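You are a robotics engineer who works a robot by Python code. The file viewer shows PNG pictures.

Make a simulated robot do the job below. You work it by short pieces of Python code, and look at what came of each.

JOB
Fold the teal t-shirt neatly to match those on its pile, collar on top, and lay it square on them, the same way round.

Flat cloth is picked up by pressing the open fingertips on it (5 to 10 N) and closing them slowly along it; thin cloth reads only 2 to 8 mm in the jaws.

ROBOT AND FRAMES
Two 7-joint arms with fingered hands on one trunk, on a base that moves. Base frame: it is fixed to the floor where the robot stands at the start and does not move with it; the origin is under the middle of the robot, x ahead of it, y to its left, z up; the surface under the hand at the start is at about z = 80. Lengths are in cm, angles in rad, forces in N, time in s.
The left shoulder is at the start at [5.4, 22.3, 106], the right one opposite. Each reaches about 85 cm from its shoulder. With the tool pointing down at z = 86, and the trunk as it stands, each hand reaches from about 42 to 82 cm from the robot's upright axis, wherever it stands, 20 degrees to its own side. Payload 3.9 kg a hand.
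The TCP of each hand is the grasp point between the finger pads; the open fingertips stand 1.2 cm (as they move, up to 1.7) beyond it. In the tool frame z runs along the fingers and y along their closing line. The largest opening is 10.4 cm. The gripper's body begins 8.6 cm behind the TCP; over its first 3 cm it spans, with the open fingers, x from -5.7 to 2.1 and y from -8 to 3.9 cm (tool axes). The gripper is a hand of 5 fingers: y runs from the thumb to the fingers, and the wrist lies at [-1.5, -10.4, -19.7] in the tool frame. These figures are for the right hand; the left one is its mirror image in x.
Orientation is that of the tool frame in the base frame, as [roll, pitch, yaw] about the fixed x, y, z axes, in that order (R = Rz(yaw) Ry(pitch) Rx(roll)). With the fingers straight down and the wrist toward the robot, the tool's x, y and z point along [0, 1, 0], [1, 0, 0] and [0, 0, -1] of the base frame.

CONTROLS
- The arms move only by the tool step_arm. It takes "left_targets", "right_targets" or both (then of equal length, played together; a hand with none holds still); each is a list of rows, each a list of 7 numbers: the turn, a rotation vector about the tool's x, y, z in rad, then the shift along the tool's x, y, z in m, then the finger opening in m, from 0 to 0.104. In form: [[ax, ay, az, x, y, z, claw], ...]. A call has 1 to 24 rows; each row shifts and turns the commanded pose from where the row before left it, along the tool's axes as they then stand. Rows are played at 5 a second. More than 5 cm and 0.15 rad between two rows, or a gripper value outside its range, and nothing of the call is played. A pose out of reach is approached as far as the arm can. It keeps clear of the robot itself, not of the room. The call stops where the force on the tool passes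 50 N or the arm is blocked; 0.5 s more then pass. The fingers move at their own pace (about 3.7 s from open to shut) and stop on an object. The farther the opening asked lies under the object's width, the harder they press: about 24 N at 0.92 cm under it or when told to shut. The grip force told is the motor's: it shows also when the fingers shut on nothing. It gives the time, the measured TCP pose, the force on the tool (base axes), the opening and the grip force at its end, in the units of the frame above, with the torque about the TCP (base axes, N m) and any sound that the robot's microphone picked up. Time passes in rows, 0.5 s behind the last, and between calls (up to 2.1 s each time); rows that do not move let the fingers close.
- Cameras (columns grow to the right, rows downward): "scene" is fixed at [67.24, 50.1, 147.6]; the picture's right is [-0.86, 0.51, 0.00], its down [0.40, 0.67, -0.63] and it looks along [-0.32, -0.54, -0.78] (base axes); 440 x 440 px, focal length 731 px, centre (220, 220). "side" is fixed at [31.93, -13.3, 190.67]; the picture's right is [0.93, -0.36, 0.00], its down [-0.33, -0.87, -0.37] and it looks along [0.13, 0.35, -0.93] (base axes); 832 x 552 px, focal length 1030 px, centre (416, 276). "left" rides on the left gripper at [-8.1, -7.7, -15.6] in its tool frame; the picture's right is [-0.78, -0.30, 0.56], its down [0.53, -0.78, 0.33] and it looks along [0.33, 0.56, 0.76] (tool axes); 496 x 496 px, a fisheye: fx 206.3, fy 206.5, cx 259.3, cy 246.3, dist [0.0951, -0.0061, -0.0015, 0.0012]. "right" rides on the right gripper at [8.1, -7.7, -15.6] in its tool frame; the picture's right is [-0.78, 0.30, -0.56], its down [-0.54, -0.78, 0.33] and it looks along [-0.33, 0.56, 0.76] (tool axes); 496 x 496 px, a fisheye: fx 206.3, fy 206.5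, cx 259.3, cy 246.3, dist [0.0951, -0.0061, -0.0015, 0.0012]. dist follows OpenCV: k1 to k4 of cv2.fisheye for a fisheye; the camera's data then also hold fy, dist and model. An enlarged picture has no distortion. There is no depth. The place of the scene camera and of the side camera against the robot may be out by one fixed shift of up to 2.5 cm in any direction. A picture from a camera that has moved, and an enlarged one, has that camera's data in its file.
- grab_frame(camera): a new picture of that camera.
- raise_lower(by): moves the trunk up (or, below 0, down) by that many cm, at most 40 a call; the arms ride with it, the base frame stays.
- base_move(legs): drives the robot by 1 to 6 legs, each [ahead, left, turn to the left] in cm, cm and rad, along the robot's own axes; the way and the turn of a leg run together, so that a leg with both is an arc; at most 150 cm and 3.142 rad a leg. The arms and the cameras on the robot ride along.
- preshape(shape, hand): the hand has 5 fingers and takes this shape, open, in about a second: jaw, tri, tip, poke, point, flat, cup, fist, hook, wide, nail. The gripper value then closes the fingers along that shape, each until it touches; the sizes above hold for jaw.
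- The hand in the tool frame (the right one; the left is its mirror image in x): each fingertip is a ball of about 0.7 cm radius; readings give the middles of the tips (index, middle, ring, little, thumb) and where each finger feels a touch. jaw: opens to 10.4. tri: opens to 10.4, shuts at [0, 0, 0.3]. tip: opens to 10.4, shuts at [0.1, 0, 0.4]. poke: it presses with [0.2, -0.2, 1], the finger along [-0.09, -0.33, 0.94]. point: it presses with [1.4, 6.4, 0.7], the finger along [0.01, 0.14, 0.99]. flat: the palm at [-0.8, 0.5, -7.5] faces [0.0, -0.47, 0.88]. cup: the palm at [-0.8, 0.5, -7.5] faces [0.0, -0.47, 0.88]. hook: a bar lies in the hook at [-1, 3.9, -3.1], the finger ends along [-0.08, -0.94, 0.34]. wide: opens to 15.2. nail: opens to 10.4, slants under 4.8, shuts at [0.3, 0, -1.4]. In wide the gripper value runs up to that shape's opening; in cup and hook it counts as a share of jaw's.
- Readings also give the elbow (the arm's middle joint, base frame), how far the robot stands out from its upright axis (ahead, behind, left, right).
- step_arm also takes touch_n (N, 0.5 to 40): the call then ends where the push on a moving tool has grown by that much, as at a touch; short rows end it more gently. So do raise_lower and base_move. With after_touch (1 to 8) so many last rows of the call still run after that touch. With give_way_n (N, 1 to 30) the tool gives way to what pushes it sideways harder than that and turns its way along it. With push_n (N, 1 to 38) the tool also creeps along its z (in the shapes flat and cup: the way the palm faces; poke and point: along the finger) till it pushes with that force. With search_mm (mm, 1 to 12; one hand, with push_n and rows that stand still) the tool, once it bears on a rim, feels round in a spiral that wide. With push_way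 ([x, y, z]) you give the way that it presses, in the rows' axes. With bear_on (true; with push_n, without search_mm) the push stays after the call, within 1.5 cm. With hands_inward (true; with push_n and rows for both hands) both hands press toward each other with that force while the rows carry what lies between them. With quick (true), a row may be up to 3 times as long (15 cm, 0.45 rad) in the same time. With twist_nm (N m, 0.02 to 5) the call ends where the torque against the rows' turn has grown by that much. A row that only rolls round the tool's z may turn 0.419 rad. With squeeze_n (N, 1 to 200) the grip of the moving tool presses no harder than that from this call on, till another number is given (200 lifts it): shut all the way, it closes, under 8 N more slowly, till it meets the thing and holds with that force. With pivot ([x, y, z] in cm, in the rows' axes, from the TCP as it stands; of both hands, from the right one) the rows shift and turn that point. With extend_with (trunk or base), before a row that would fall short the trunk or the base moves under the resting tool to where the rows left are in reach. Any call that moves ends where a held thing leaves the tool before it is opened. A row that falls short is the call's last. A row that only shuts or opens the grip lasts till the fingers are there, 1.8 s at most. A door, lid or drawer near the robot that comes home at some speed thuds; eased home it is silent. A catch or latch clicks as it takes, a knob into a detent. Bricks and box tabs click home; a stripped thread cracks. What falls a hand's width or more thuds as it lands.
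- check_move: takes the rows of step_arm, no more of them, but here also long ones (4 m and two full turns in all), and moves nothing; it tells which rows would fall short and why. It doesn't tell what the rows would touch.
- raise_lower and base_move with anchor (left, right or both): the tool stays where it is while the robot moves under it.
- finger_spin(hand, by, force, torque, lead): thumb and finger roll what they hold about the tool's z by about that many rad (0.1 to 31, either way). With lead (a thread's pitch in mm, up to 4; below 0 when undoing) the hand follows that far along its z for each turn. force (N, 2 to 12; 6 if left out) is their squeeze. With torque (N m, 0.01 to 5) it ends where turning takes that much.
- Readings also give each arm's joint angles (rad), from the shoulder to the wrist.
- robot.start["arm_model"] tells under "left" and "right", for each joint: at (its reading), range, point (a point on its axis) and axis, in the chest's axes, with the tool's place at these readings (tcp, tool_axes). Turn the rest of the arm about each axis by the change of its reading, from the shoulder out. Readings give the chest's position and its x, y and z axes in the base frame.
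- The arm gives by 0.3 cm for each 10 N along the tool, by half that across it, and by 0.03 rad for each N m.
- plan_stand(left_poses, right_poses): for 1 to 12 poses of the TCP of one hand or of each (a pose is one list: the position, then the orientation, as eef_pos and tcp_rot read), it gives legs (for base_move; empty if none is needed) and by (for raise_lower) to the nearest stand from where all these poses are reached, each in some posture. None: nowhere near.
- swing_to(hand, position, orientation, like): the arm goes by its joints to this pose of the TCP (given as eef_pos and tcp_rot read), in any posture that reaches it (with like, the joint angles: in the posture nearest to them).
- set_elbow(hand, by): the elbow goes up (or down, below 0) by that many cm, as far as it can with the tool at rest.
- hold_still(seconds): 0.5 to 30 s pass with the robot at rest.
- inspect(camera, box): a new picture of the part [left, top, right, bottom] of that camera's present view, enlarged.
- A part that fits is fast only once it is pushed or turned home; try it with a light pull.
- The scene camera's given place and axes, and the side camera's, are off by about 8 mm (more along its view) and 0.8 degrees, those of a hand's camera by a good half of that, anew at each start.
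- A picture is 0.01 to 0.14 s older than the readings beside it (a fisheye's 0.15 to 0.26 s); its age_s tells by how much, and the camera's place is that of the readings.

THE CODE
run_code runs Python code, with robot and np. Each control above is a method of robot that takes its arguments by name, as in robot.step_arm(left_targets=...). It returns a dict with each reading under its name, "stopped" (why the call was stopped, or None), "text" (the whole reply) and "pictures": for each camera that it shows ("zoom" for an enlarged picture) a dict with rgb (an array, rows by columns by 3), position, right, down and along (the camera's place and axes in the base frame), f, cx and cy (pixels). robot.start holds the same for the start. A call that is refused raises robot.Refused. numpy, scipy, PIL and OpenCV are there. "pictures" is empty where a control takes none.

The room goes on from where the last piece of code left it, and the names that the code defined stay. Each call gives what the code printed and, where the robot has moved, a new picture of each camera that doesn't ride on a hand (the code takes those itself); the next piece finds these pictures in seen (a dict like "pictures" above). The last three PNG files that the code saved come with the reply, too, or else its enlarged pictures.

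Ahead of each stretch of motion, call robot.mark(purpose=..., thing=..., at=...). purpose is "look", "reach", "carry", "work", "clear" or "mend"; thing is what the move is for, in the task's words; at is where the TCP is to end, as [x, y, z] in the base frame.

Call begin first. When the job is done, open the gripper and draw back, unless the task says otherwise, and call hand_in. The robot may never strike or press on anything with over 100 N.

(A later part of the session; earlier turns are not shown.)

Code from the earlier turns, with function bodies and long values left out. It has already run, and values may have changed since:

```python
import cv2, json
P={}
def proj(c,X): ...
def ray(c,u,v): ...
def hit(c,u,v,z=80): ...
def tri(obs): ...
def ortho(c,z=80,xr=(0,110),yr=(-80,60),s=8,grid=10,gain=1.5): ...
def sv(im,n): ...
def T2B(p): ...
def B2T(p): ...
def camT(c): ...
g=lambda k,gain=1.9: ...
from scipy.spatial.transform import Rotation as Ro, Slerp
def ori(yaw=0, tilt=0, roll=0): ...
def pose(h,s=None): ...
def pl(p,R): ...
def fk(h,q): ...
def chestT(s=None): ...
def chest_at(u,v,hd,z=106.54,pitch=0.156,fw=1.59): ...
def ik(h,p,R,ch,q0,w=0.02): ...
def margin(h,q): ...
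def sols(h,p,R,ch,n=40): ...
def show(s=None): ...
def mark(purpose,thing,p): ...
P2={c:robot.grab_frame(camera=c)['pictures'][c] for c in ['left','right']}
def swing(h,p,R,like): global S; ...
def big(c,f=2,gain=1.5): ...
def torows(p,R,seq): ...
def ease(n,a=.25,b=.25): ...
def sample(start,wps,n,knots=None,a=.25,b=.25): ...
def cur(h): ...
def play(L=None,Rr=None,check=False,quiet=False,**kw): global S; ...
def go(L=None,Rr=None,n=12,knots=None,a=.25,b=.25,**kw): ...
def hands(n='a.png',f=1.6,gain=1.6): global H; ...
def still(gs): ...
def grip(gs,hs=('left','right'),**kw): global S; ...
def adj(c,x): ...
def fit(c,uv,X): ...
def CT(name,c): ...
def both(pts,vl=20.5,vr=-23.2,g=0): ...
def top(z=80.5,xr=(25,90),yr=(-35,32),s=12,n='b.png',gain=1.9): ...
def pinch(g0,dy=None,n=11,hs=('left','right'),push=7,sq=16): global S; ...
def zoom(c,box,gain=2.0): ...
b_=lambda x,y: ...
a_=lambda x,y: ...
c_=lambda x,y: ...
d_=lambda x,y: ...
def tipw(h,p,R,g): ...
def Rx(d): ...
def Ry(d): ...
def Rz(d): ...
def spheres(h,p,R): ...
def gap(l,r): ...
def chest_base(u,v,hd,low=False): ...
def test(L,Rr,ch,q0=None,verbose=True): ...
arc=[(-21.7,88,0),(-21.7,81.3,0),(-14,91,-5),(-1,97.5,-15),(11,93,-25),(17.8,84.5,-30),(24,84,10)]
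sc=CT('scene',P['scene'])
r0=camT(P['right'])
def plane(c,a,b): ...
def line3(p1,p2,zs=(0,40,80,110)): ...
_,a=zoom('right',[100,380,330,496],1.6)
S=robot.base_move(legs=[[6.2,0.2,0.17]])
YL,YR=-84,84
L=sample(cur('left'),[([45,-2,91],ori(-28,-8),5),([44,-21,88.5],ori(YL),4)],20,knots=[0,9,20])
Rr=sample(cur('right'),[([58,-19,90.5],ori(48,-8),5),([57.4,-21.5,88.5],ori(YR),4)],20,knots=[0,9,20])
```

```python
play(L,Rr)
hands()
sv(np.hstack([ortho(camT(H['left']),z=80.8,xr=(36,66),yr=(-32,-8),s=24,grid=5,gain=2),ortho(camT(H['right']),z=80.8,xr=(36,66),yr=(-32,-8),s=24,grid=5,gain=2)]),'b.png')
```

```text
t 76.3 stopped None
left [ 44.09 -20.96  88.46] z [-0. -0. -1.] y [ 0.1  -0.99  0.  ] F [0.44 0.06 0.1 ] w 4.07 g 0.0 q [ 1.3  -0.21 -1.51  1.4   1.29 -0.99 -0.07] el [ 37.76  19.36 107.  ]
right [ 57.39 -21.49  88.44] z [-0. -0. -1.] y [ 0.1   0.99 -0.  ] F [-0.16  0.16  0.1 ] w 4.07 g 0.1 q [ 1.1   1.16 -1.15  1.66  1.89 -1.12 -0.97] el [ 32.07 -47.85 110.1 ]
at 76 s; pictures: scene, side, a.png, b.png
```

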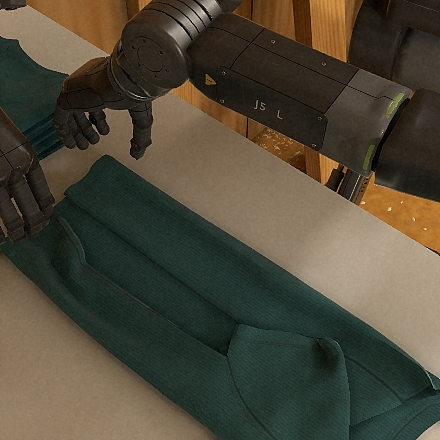

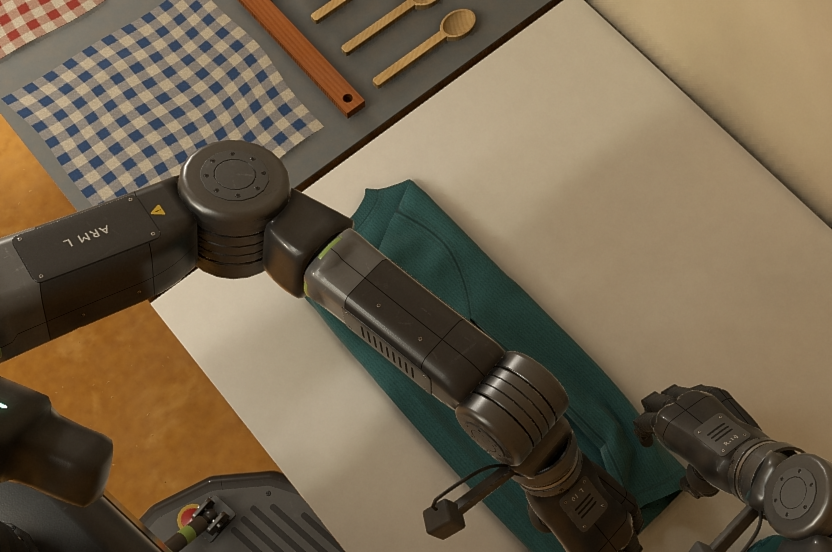

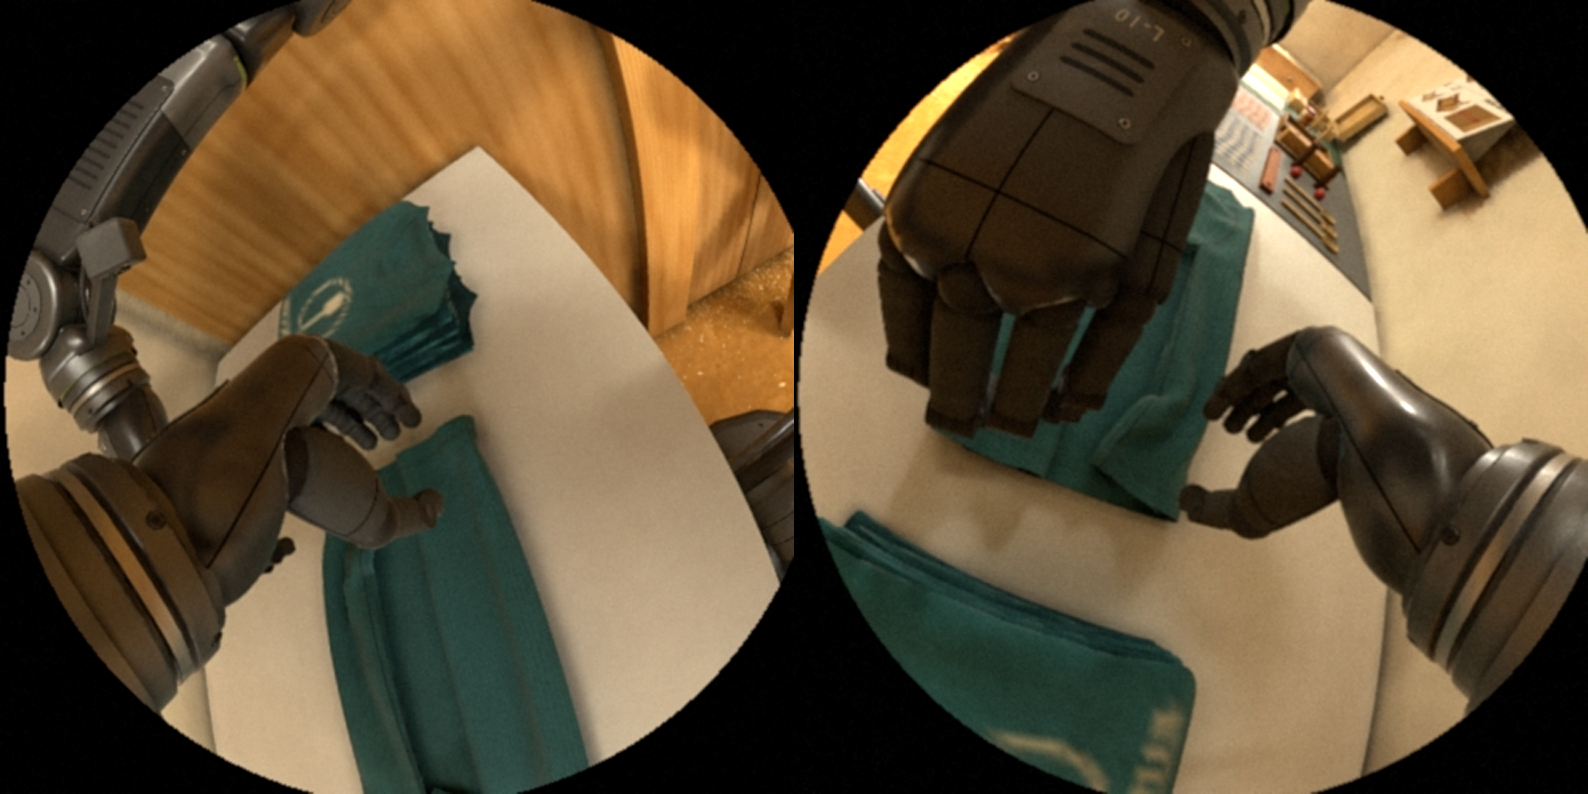

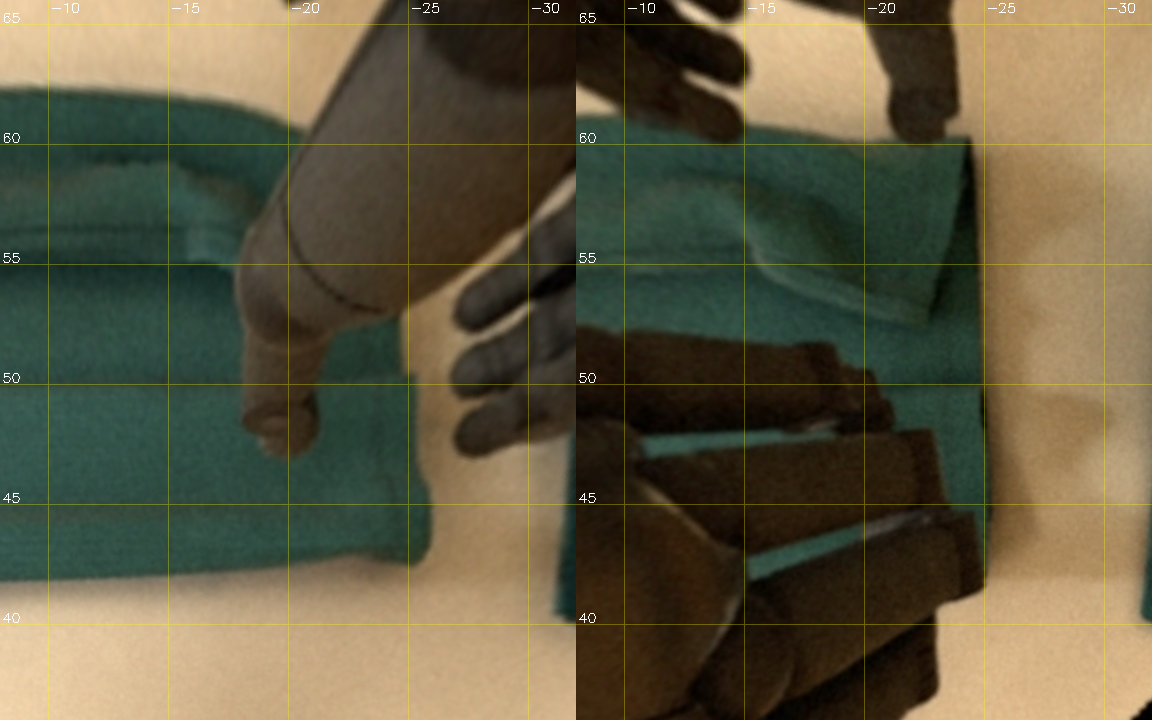

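```python
go([([44.0,-21.7,85.5],ori(YL),4),([44.0,-21.8,82.3],ori(YL),4)],[([57.5,-21.2,85.5],ori(YR),4),([57.5,-21.1,82.3],ori(YR),4)],n=7)
grip([4]*5,push_n=7)
hands()
```

```text
t 78.1 stopped None
left [ 44.01 -21.85  82.38] z [-0. -0. -1.] y [ 0.1  -0.99  0.  ] F [0.22 0.03 0.4 ] w 4.07 g 0.0 q [ 1.21 -0.24 -1.59  1.29  1.24 -0.89 -0.12] el [ 36.52  18.2  104.1 ]
right [ 57.59 -21.07  82.33] z [ 0.    0.01 -1.  ] y [0.11 0.99 0.01] F [-0.03 -0.09  0.5 ] w 4.07 g 0.0 q [ 0.99  1.11 -1.17  1.59  1.86 -1.01 -1.06] el [ 32.36 -47.   107.8 ]
t 79.6 stopped None
left [ 43.91 -21.92  81.6 ] z [-0. -0. -1.] y [ 0.1  -0.99  0.  ] F [0.48 0.79 6.9 ] w 3.89 g 0.0 q [ 1.19 -0.24 -1.6   1.28  1.24 -0.88 -0.14] el [ 36.26  18.08 103.6 ]
right [ 57.59 -21.09  81.51] z [ 0.01  0.01 -1.  ] y [0.11 0.99 0.01] F [ 0.44 -0.57  6.1 ] w 4.03 g 0.0 q [ 0.97  1.1  -1.17  1.57  1.86 -1.   -1.07] el [ 32.39 -46.9  107.4 ]
at 80 s; pictures: scene, side, a.png
```

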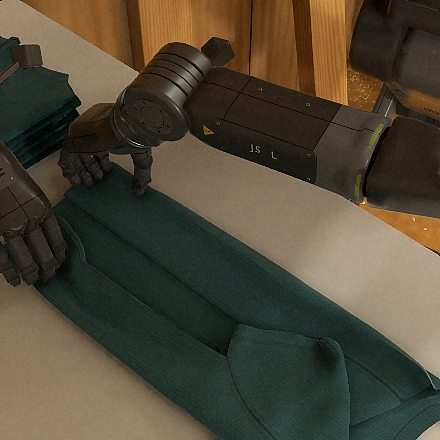

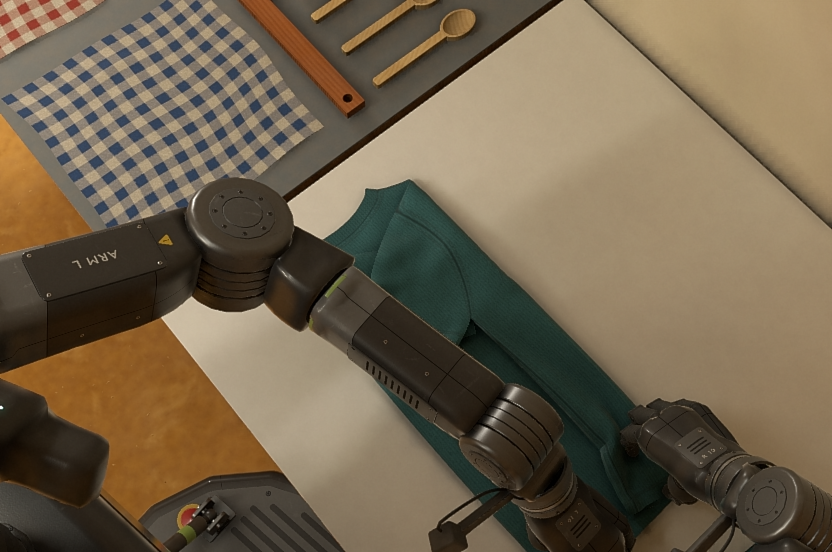

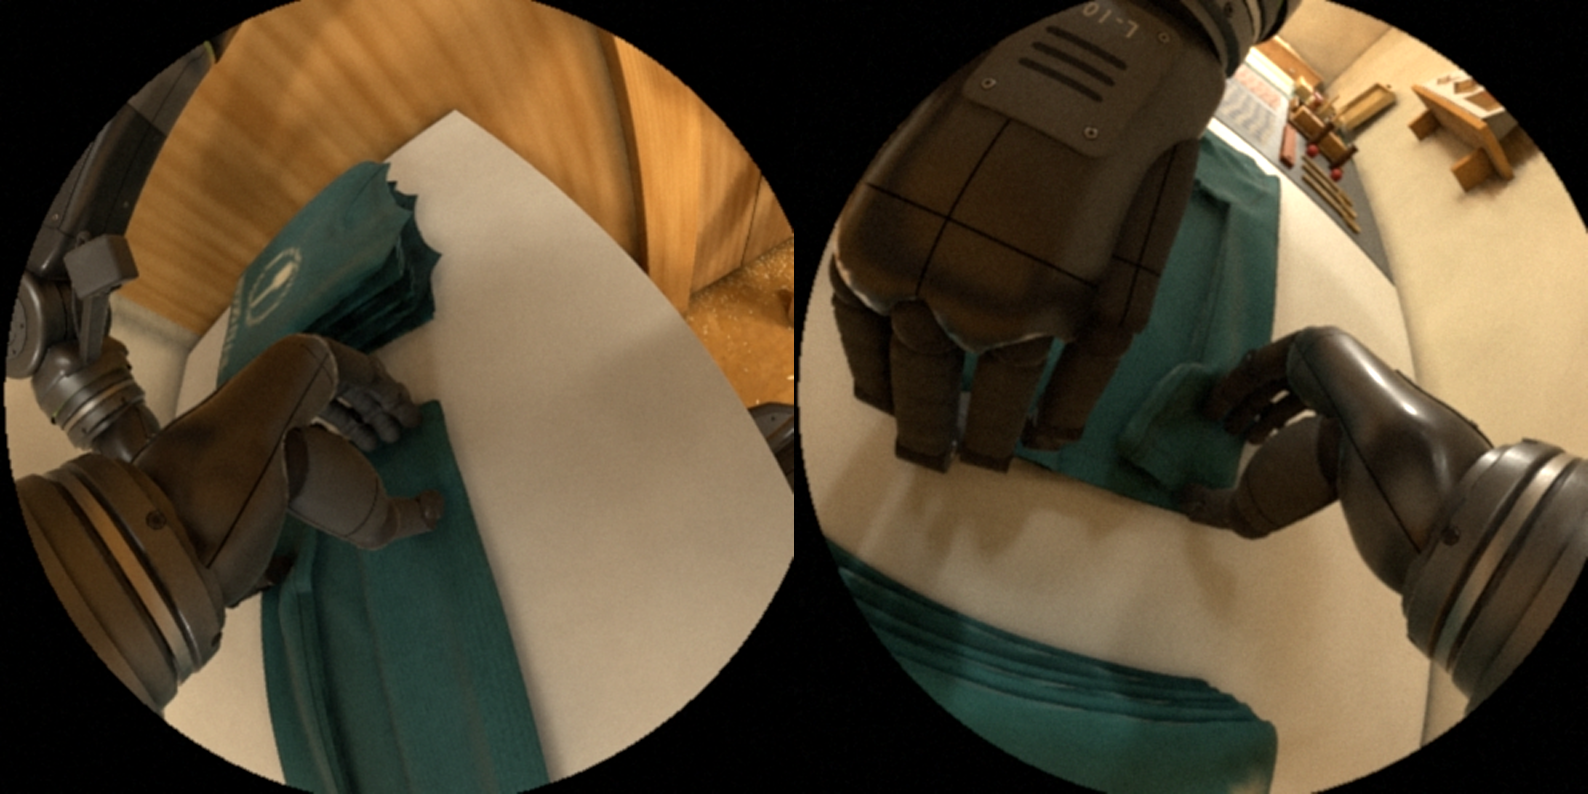

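```python
mark('work','teal t-shirt (fold in half, hem to collar)',[44,17.5,84.5])
pinch(4,{'left':-2.0,'right':1.2},sq=18)
hands()
```

```text
t 82.8 stopped None
left [ 43.71 -20.07  81.52] z [-0.   -0.01 -1.  ] y [ 0.1  -0.99  0.01] F [ 1.15 -2.19  8.  ] w 0.77 g 18.1 q [ 1.19 -0.18 -1.6   1.35  1.22 -0.88 -0.12] el [ 36.44  20.13 103.3 ]
right [ 57.73 -19.89  81.44] z [ 0.01  0.01 -1.  ] y [0.11 0.99 0.01] F [-0.71 -1.76  8.9 ] w 0.79 g 17.7 q [ 0.98  1.08 -1.18  1.57  1.84 -0.99 -1.04] el [ 32.91 -46.34 107.1 ]
[[-0.57, 1.06, 0.4], [1.13, 1.24, 0.26], [2.85, 0.59, 0.08], [4.24, 0.79, -1.19], [-0.08, -0.51, 0.06]] [[0.66, 1.07, 0.37], [-1.14, 1.09, 0.24], [-2.71, 0.67, 0.11], [-4.29, 0.78, -1.16], [0.17, -0.66, 0.13]]
at 83 s; pictures: scene, side, a.png
```

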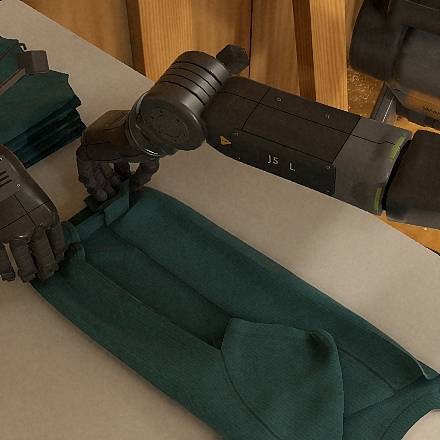

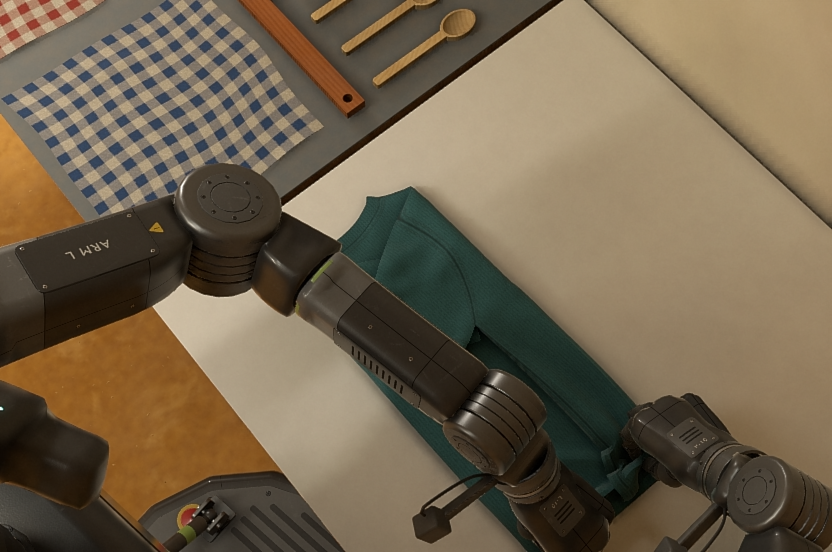

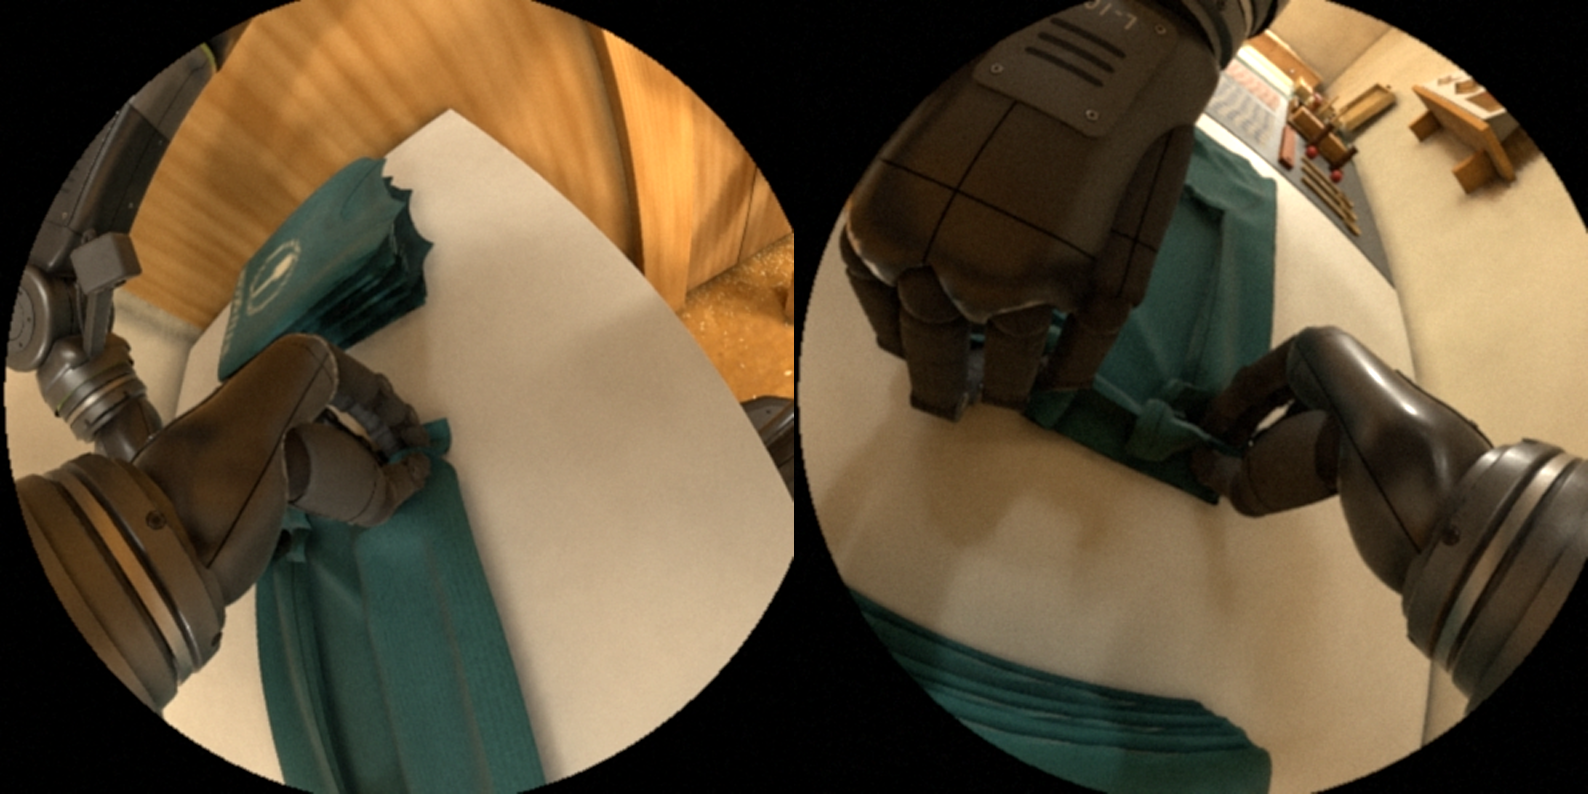

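```python
def pair(pts,ul=43.6,ur=57.8): return [([ul,v,z],Rx(t)@ori(YL),0) for v,z,t in pts],[([ur,v,z],Rx(t)@ori(YR),0) for v,z,t in pts]
full=[(-19,85.5,0),(-13.5,93,-4),(-3,97.8,-12),(4,96.8,-20),(11,92.5,-27),(16.5,85,-30)]
L,Rr=pair(full); play(sample(cur('left'),L,20),sample(cur('right'),Rr,20),check=True)
go(*pair(full[:4]),n=19)
hands(); F=top(z=81,gain=1.6,xr=(30,75))
```

```text
every row is in reach
left fingertips at the last pose, as now bent (base frame): [[35.7, 28.7, 85.0], [37.3, 29.3, 85.1], [38.6, 30.6, 84.9], [39.7, 31.6, 86.1], [35.5, 30.3, 84.5]]
right fingertips at the last pose, as now bent (base frame): [[48.5, 34.9, 83.5], [50.1, 35.5, 83.6], [51.7, 35.5, 84.1], [53.0, 36.7, 85.2], [49.2, 33.7, 84.6]]
t 87.9 stopped None
left [43.57  4.07 96.55] z [ 0.01 -0.34 -0.94] y [ 0.1  -0.94  0.33] F [ 1.35 -0.99 -1.  ] w 0.42 g 18.0 q [ 1.15  0.66 -1.18  2.    1.73 -0.91 -0.5 ] el [ 27.49  45.43 105.3 ]
right [57.81  4.07 96.23] z [-0.   -0.35 -0.94] y [ 0.1   0.93 -0.35] F [-0.13 -0.38 -0.5 ] w 0.55 g 18.0 q [ 1.51  0.39 -1.35  1.48  1.49 -1.45 -0.24] el [ 46.38 -26.55 113.7 ]
at 88 s; pictures: scene, side, a.png, b.png
```

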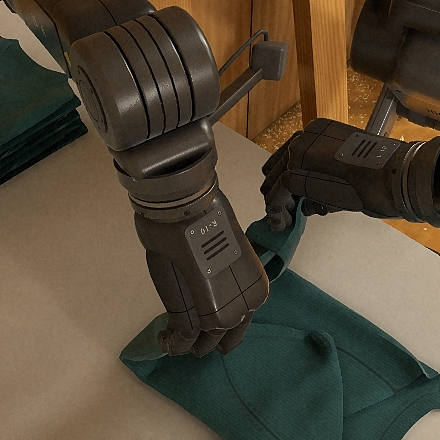

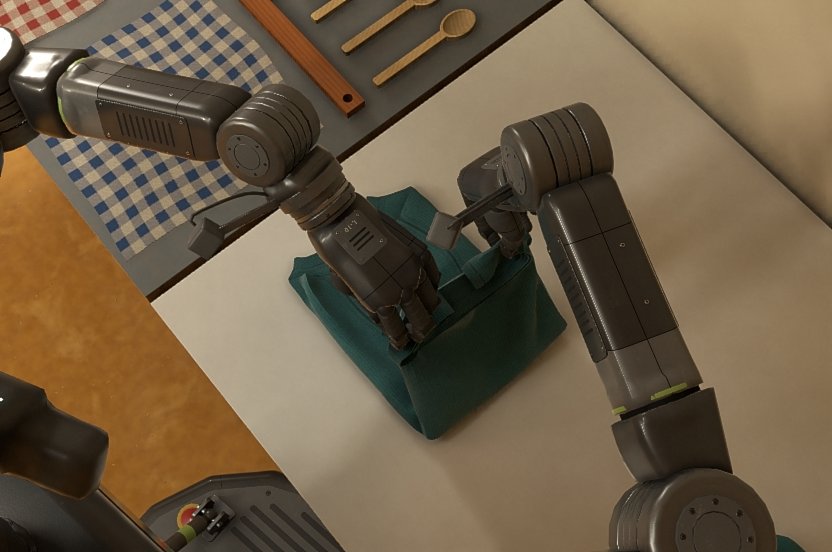

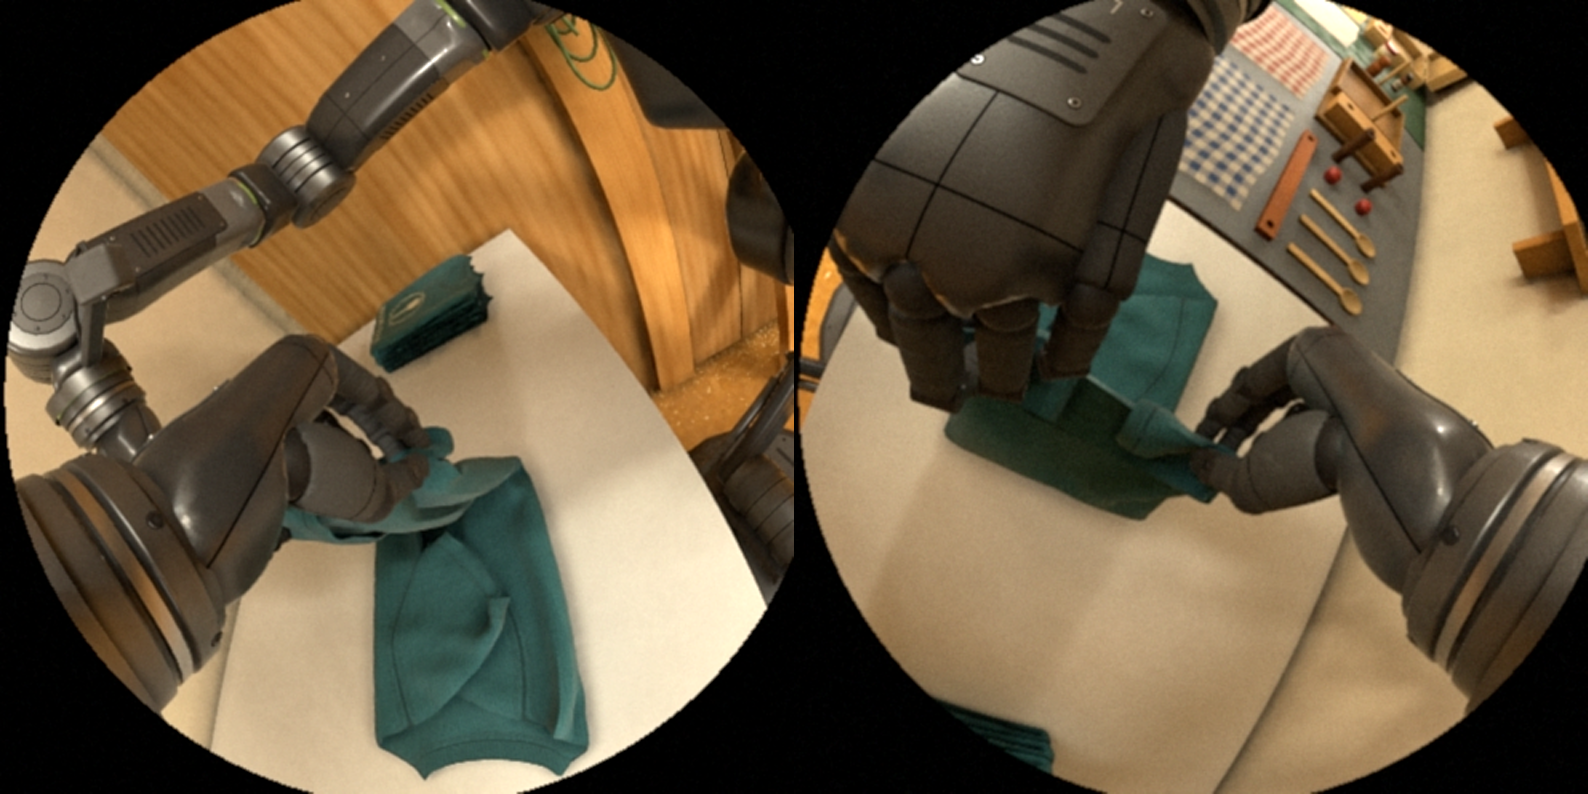

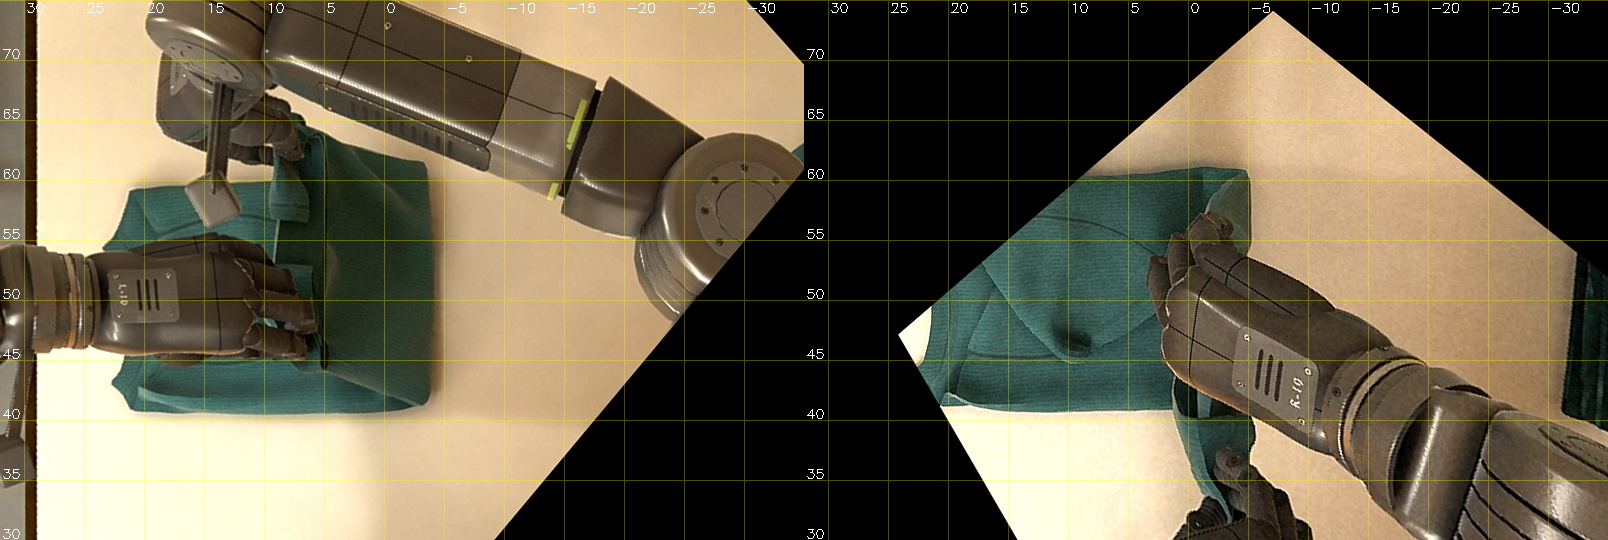

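```python
go(*pair([(11,92.8,-26),(15,88,-30),(16.6,84.6,-30)],43.1,57.4),n=13,b=.4)
hands(); F=top(z=81.5,gain=1.6,xr=(30,75))
```

```text
t 91.0 stopped None
left [43.04 16.63 84.6 ] z [-0.   -0.5  -0.87] y [ 0.11 -0.86  0.49] F [ 1.7  -0.59 -1.1 ] w 0.4 g 18.0 q [ 0.71  0.89 -0.98  1.74  2.16 -0.99 -1.33] el [ 16.65  49.26 100.01]
right [57.36 16.66 84.56] z [-0.   -0.5  -0.87] y [ 0.1   0.86 -0.5 ] F [-0.64 -0.63 -0.5 ] w 0.55 g 17.4 q [ 1.4  -0.13 -1.52  0.87  1.35 -1.35 -0.31] el [ 44.21  -9.83 109.9 ]
at 91 s; pictures: scene, side, a.png, b.png
```

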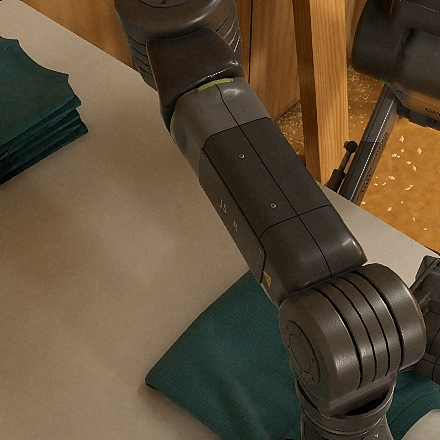

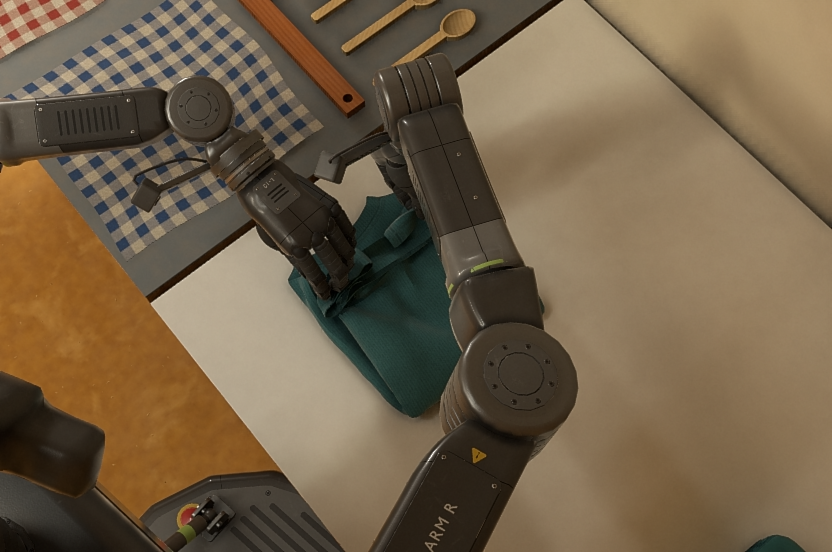

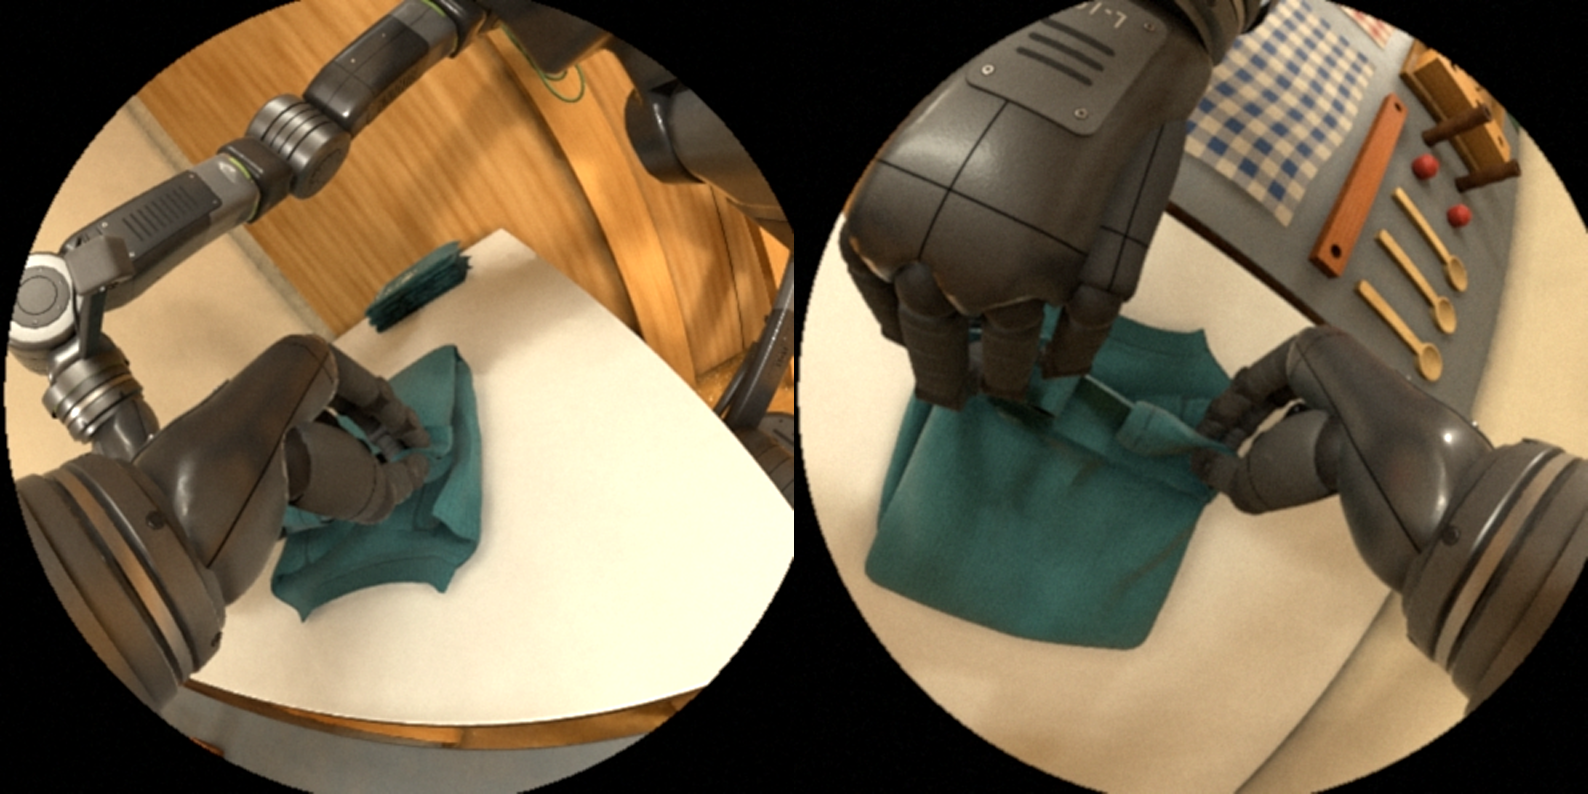

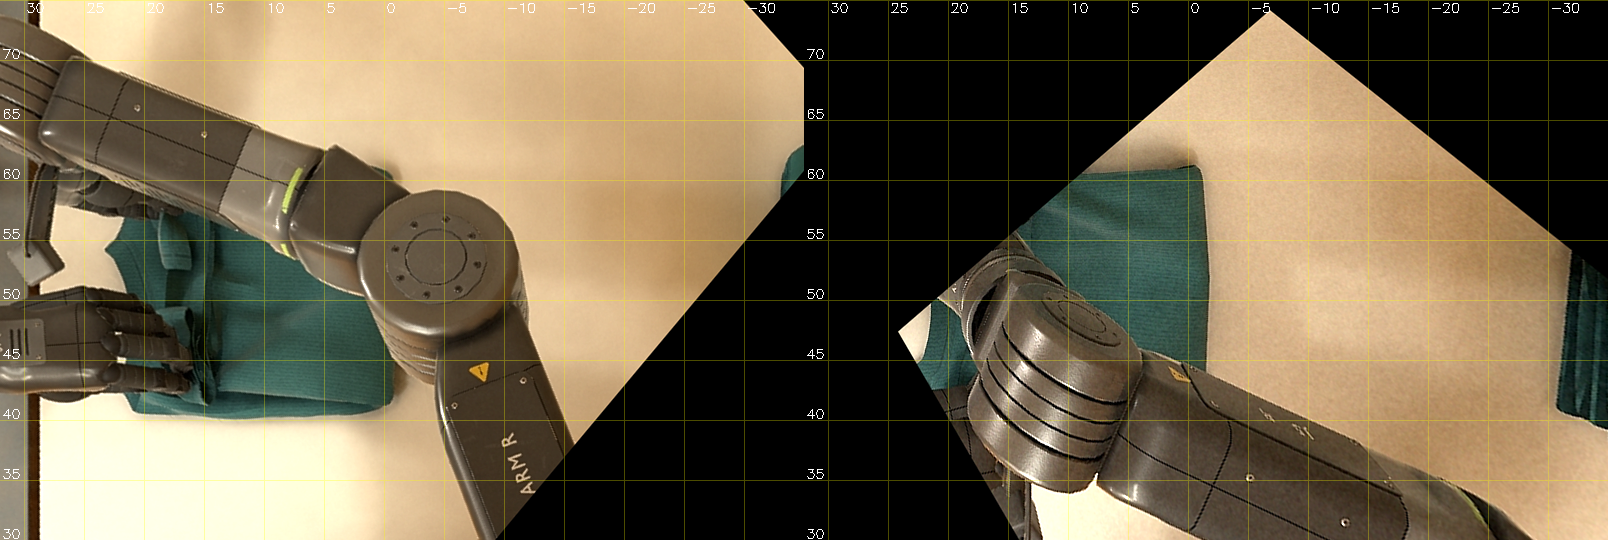

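```python
mark('clear','teal t-shirt',[43.5,16,90])
def hp(h,u,v,z,t,g): return ([u,v,z],Rx(t)@ori(YL if h=='left' else YR),g)
L=sample(cur('left'),[hp('left',43,17.6,84.9,-30,2.4),hp('left',43,19.3,87,-26,3.5),hp('left',43.5,16,90.5,5,6)],16,[0,5,9,16],a=.05,b=.2)
Rr=sample(cur('right'),[hp('right',57.4,17.6,84.9,-30,2.4),hp('right',57.4,19.0,87,-28,3.5),hp('right',57.2,10,90.5,-22,6)],16,[0,5,9,16],a=.05,b=.2)
print([gap(l,r)[0] for l,r in zip(L,Rr)])
play(L,Rr,check=True)
```

```text
[4.4, 4.4, 4.4, 4.5, 4.5, 4.4, 4.4, 4.4, 4.1, 3.9, 3.7, 3.8, 3.9, 4.1, 4.3, 4.4]
every row is in reach
left fingertips at the last pose, as now bent (base frame): [[35.8, 28.3, 90.0], [37.3, 28.9, 90.0], [38.6, 30.2, 90.5], [40.1, 30.6, 91.7], [35.7, 29.8, 90.5]]
right fingertips at the last pose, as now bent (base frame): [[50.1, 28.7, 89.8], [51.7, 29.1, 90.0], [53.4, 29.0, 90.5], [54.7, 30.1, 91.6], [50.8, 27.3, 90.6]]
at 91 s; pictures: scene, side
```

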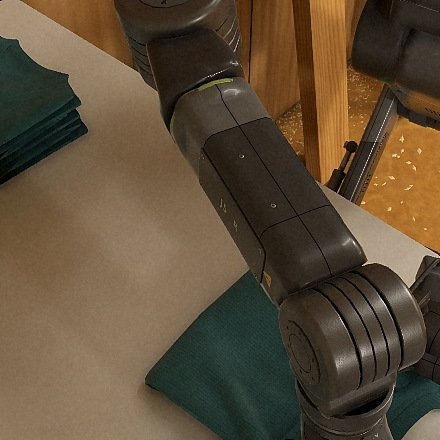

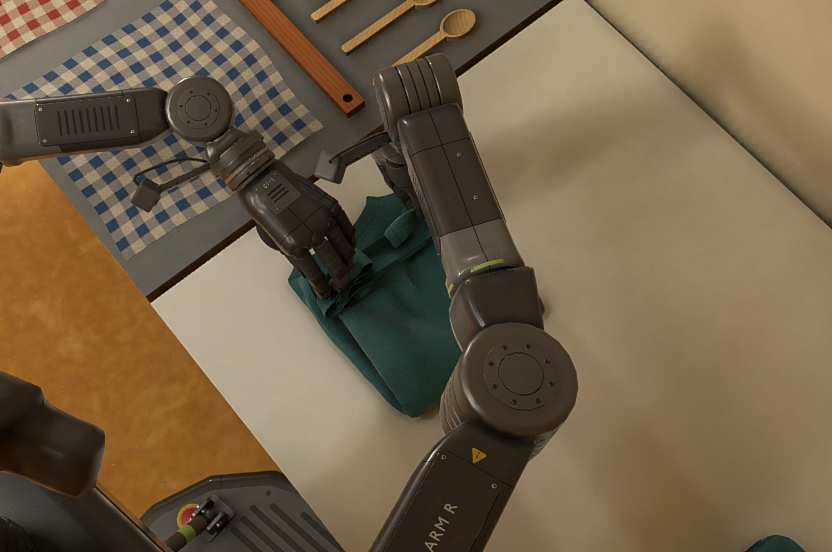

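```python
play(L,Rr)
hands(gain=1.9)
za,a=zoom('scene',[230,260,440,440],2.6); ze,b=zoom('side',[270,170,480,350],2.4)
sv(np.hstack([cv2.resize(a,(552,552)),b]),'b.png')
```

```text
t 94.7 stopped None
left [43.48 16.06 90.52] z [-0.    0.09 -1.  ] y [ 0.11 -0.99 -0.09] F [0.  0.  0.3] w 5.92 g 0.0 q [ 1.18  0.79 -1.2   2.    1.57 -1.24 -0.53] el [ 24.92  48.11 106.8 ]
right [57.2   9.97 90.53] z [-0.   -0.38 -0.93] y [ 0.1   0.92 -0.38] F [-0.57 -0.12 -0.2 ] w 5.83 g 0.1 q [ 1.45  0.21 -1.42  1.33  1.4  -1.37 -0.22] el [ 46.6 -20.7 111.4]
at 95 s; pictures: scene, side, a.png, b.png
```

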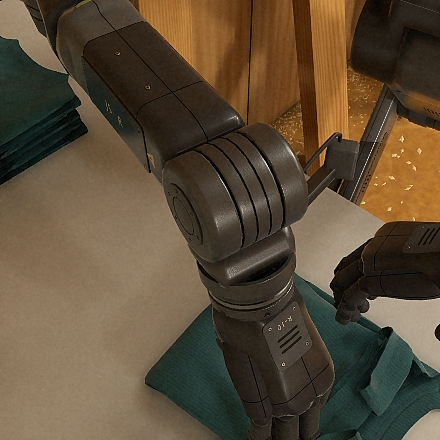

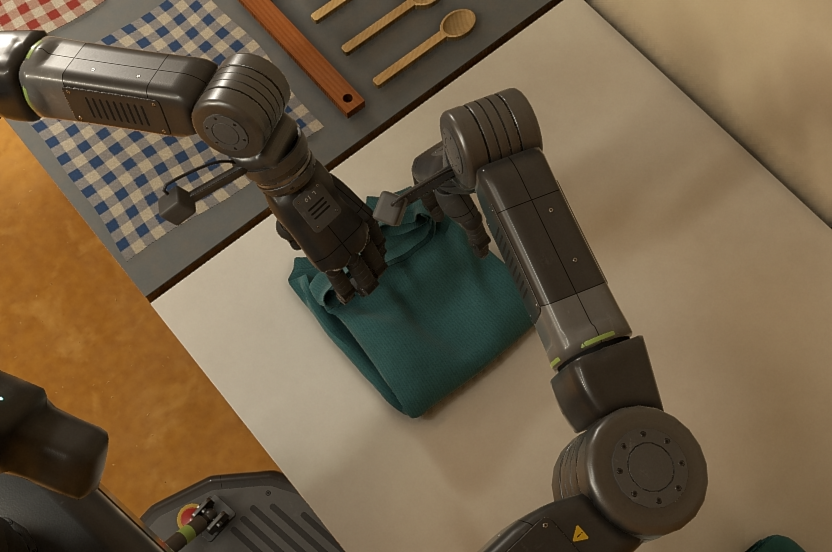

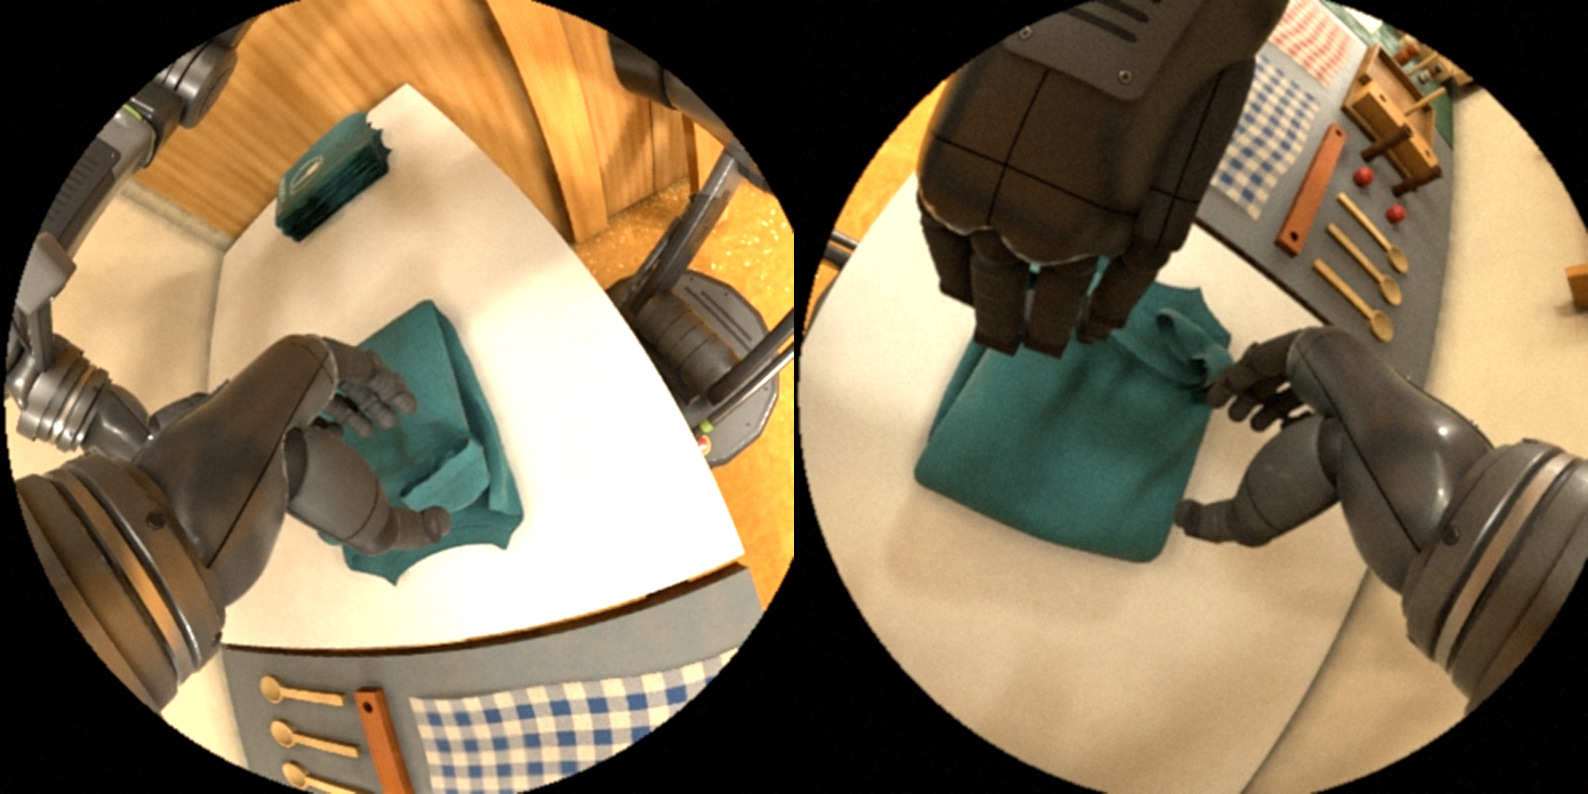

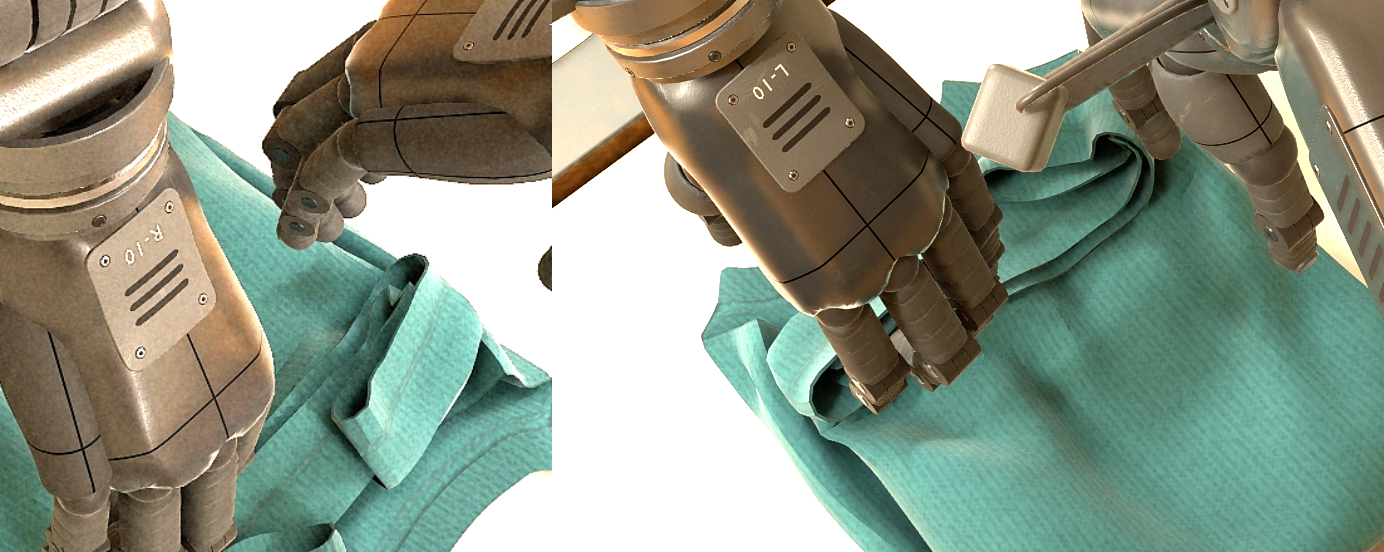

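```python
zc,a=zoom('left',[220,250,340,370],2.6); zd,b=zoom('right',[170,160,290,280],2.6)
sv(cv2.resize(np.hstack([a,b]),None,fx=1.5,fy=1.5,interpolation=cv2.INTER_CUBIC),'a.png')
zf,a=zoom('scene',[330,310,440,420],2.8); zg,b=zoom('side',[280,250,370,340],2.6); zh,c=zoom('side',[360,190,450,280],2.6)
sv(cv2.resize(a,None,fx=1.6,fy=1.6,interpolation=cv2.INTER_CUBIC),'b.png'); sv(np.hstack([b,c]),'c.png')
```

```text
at 95 s; pictures: a.png, b.png, c.png
```

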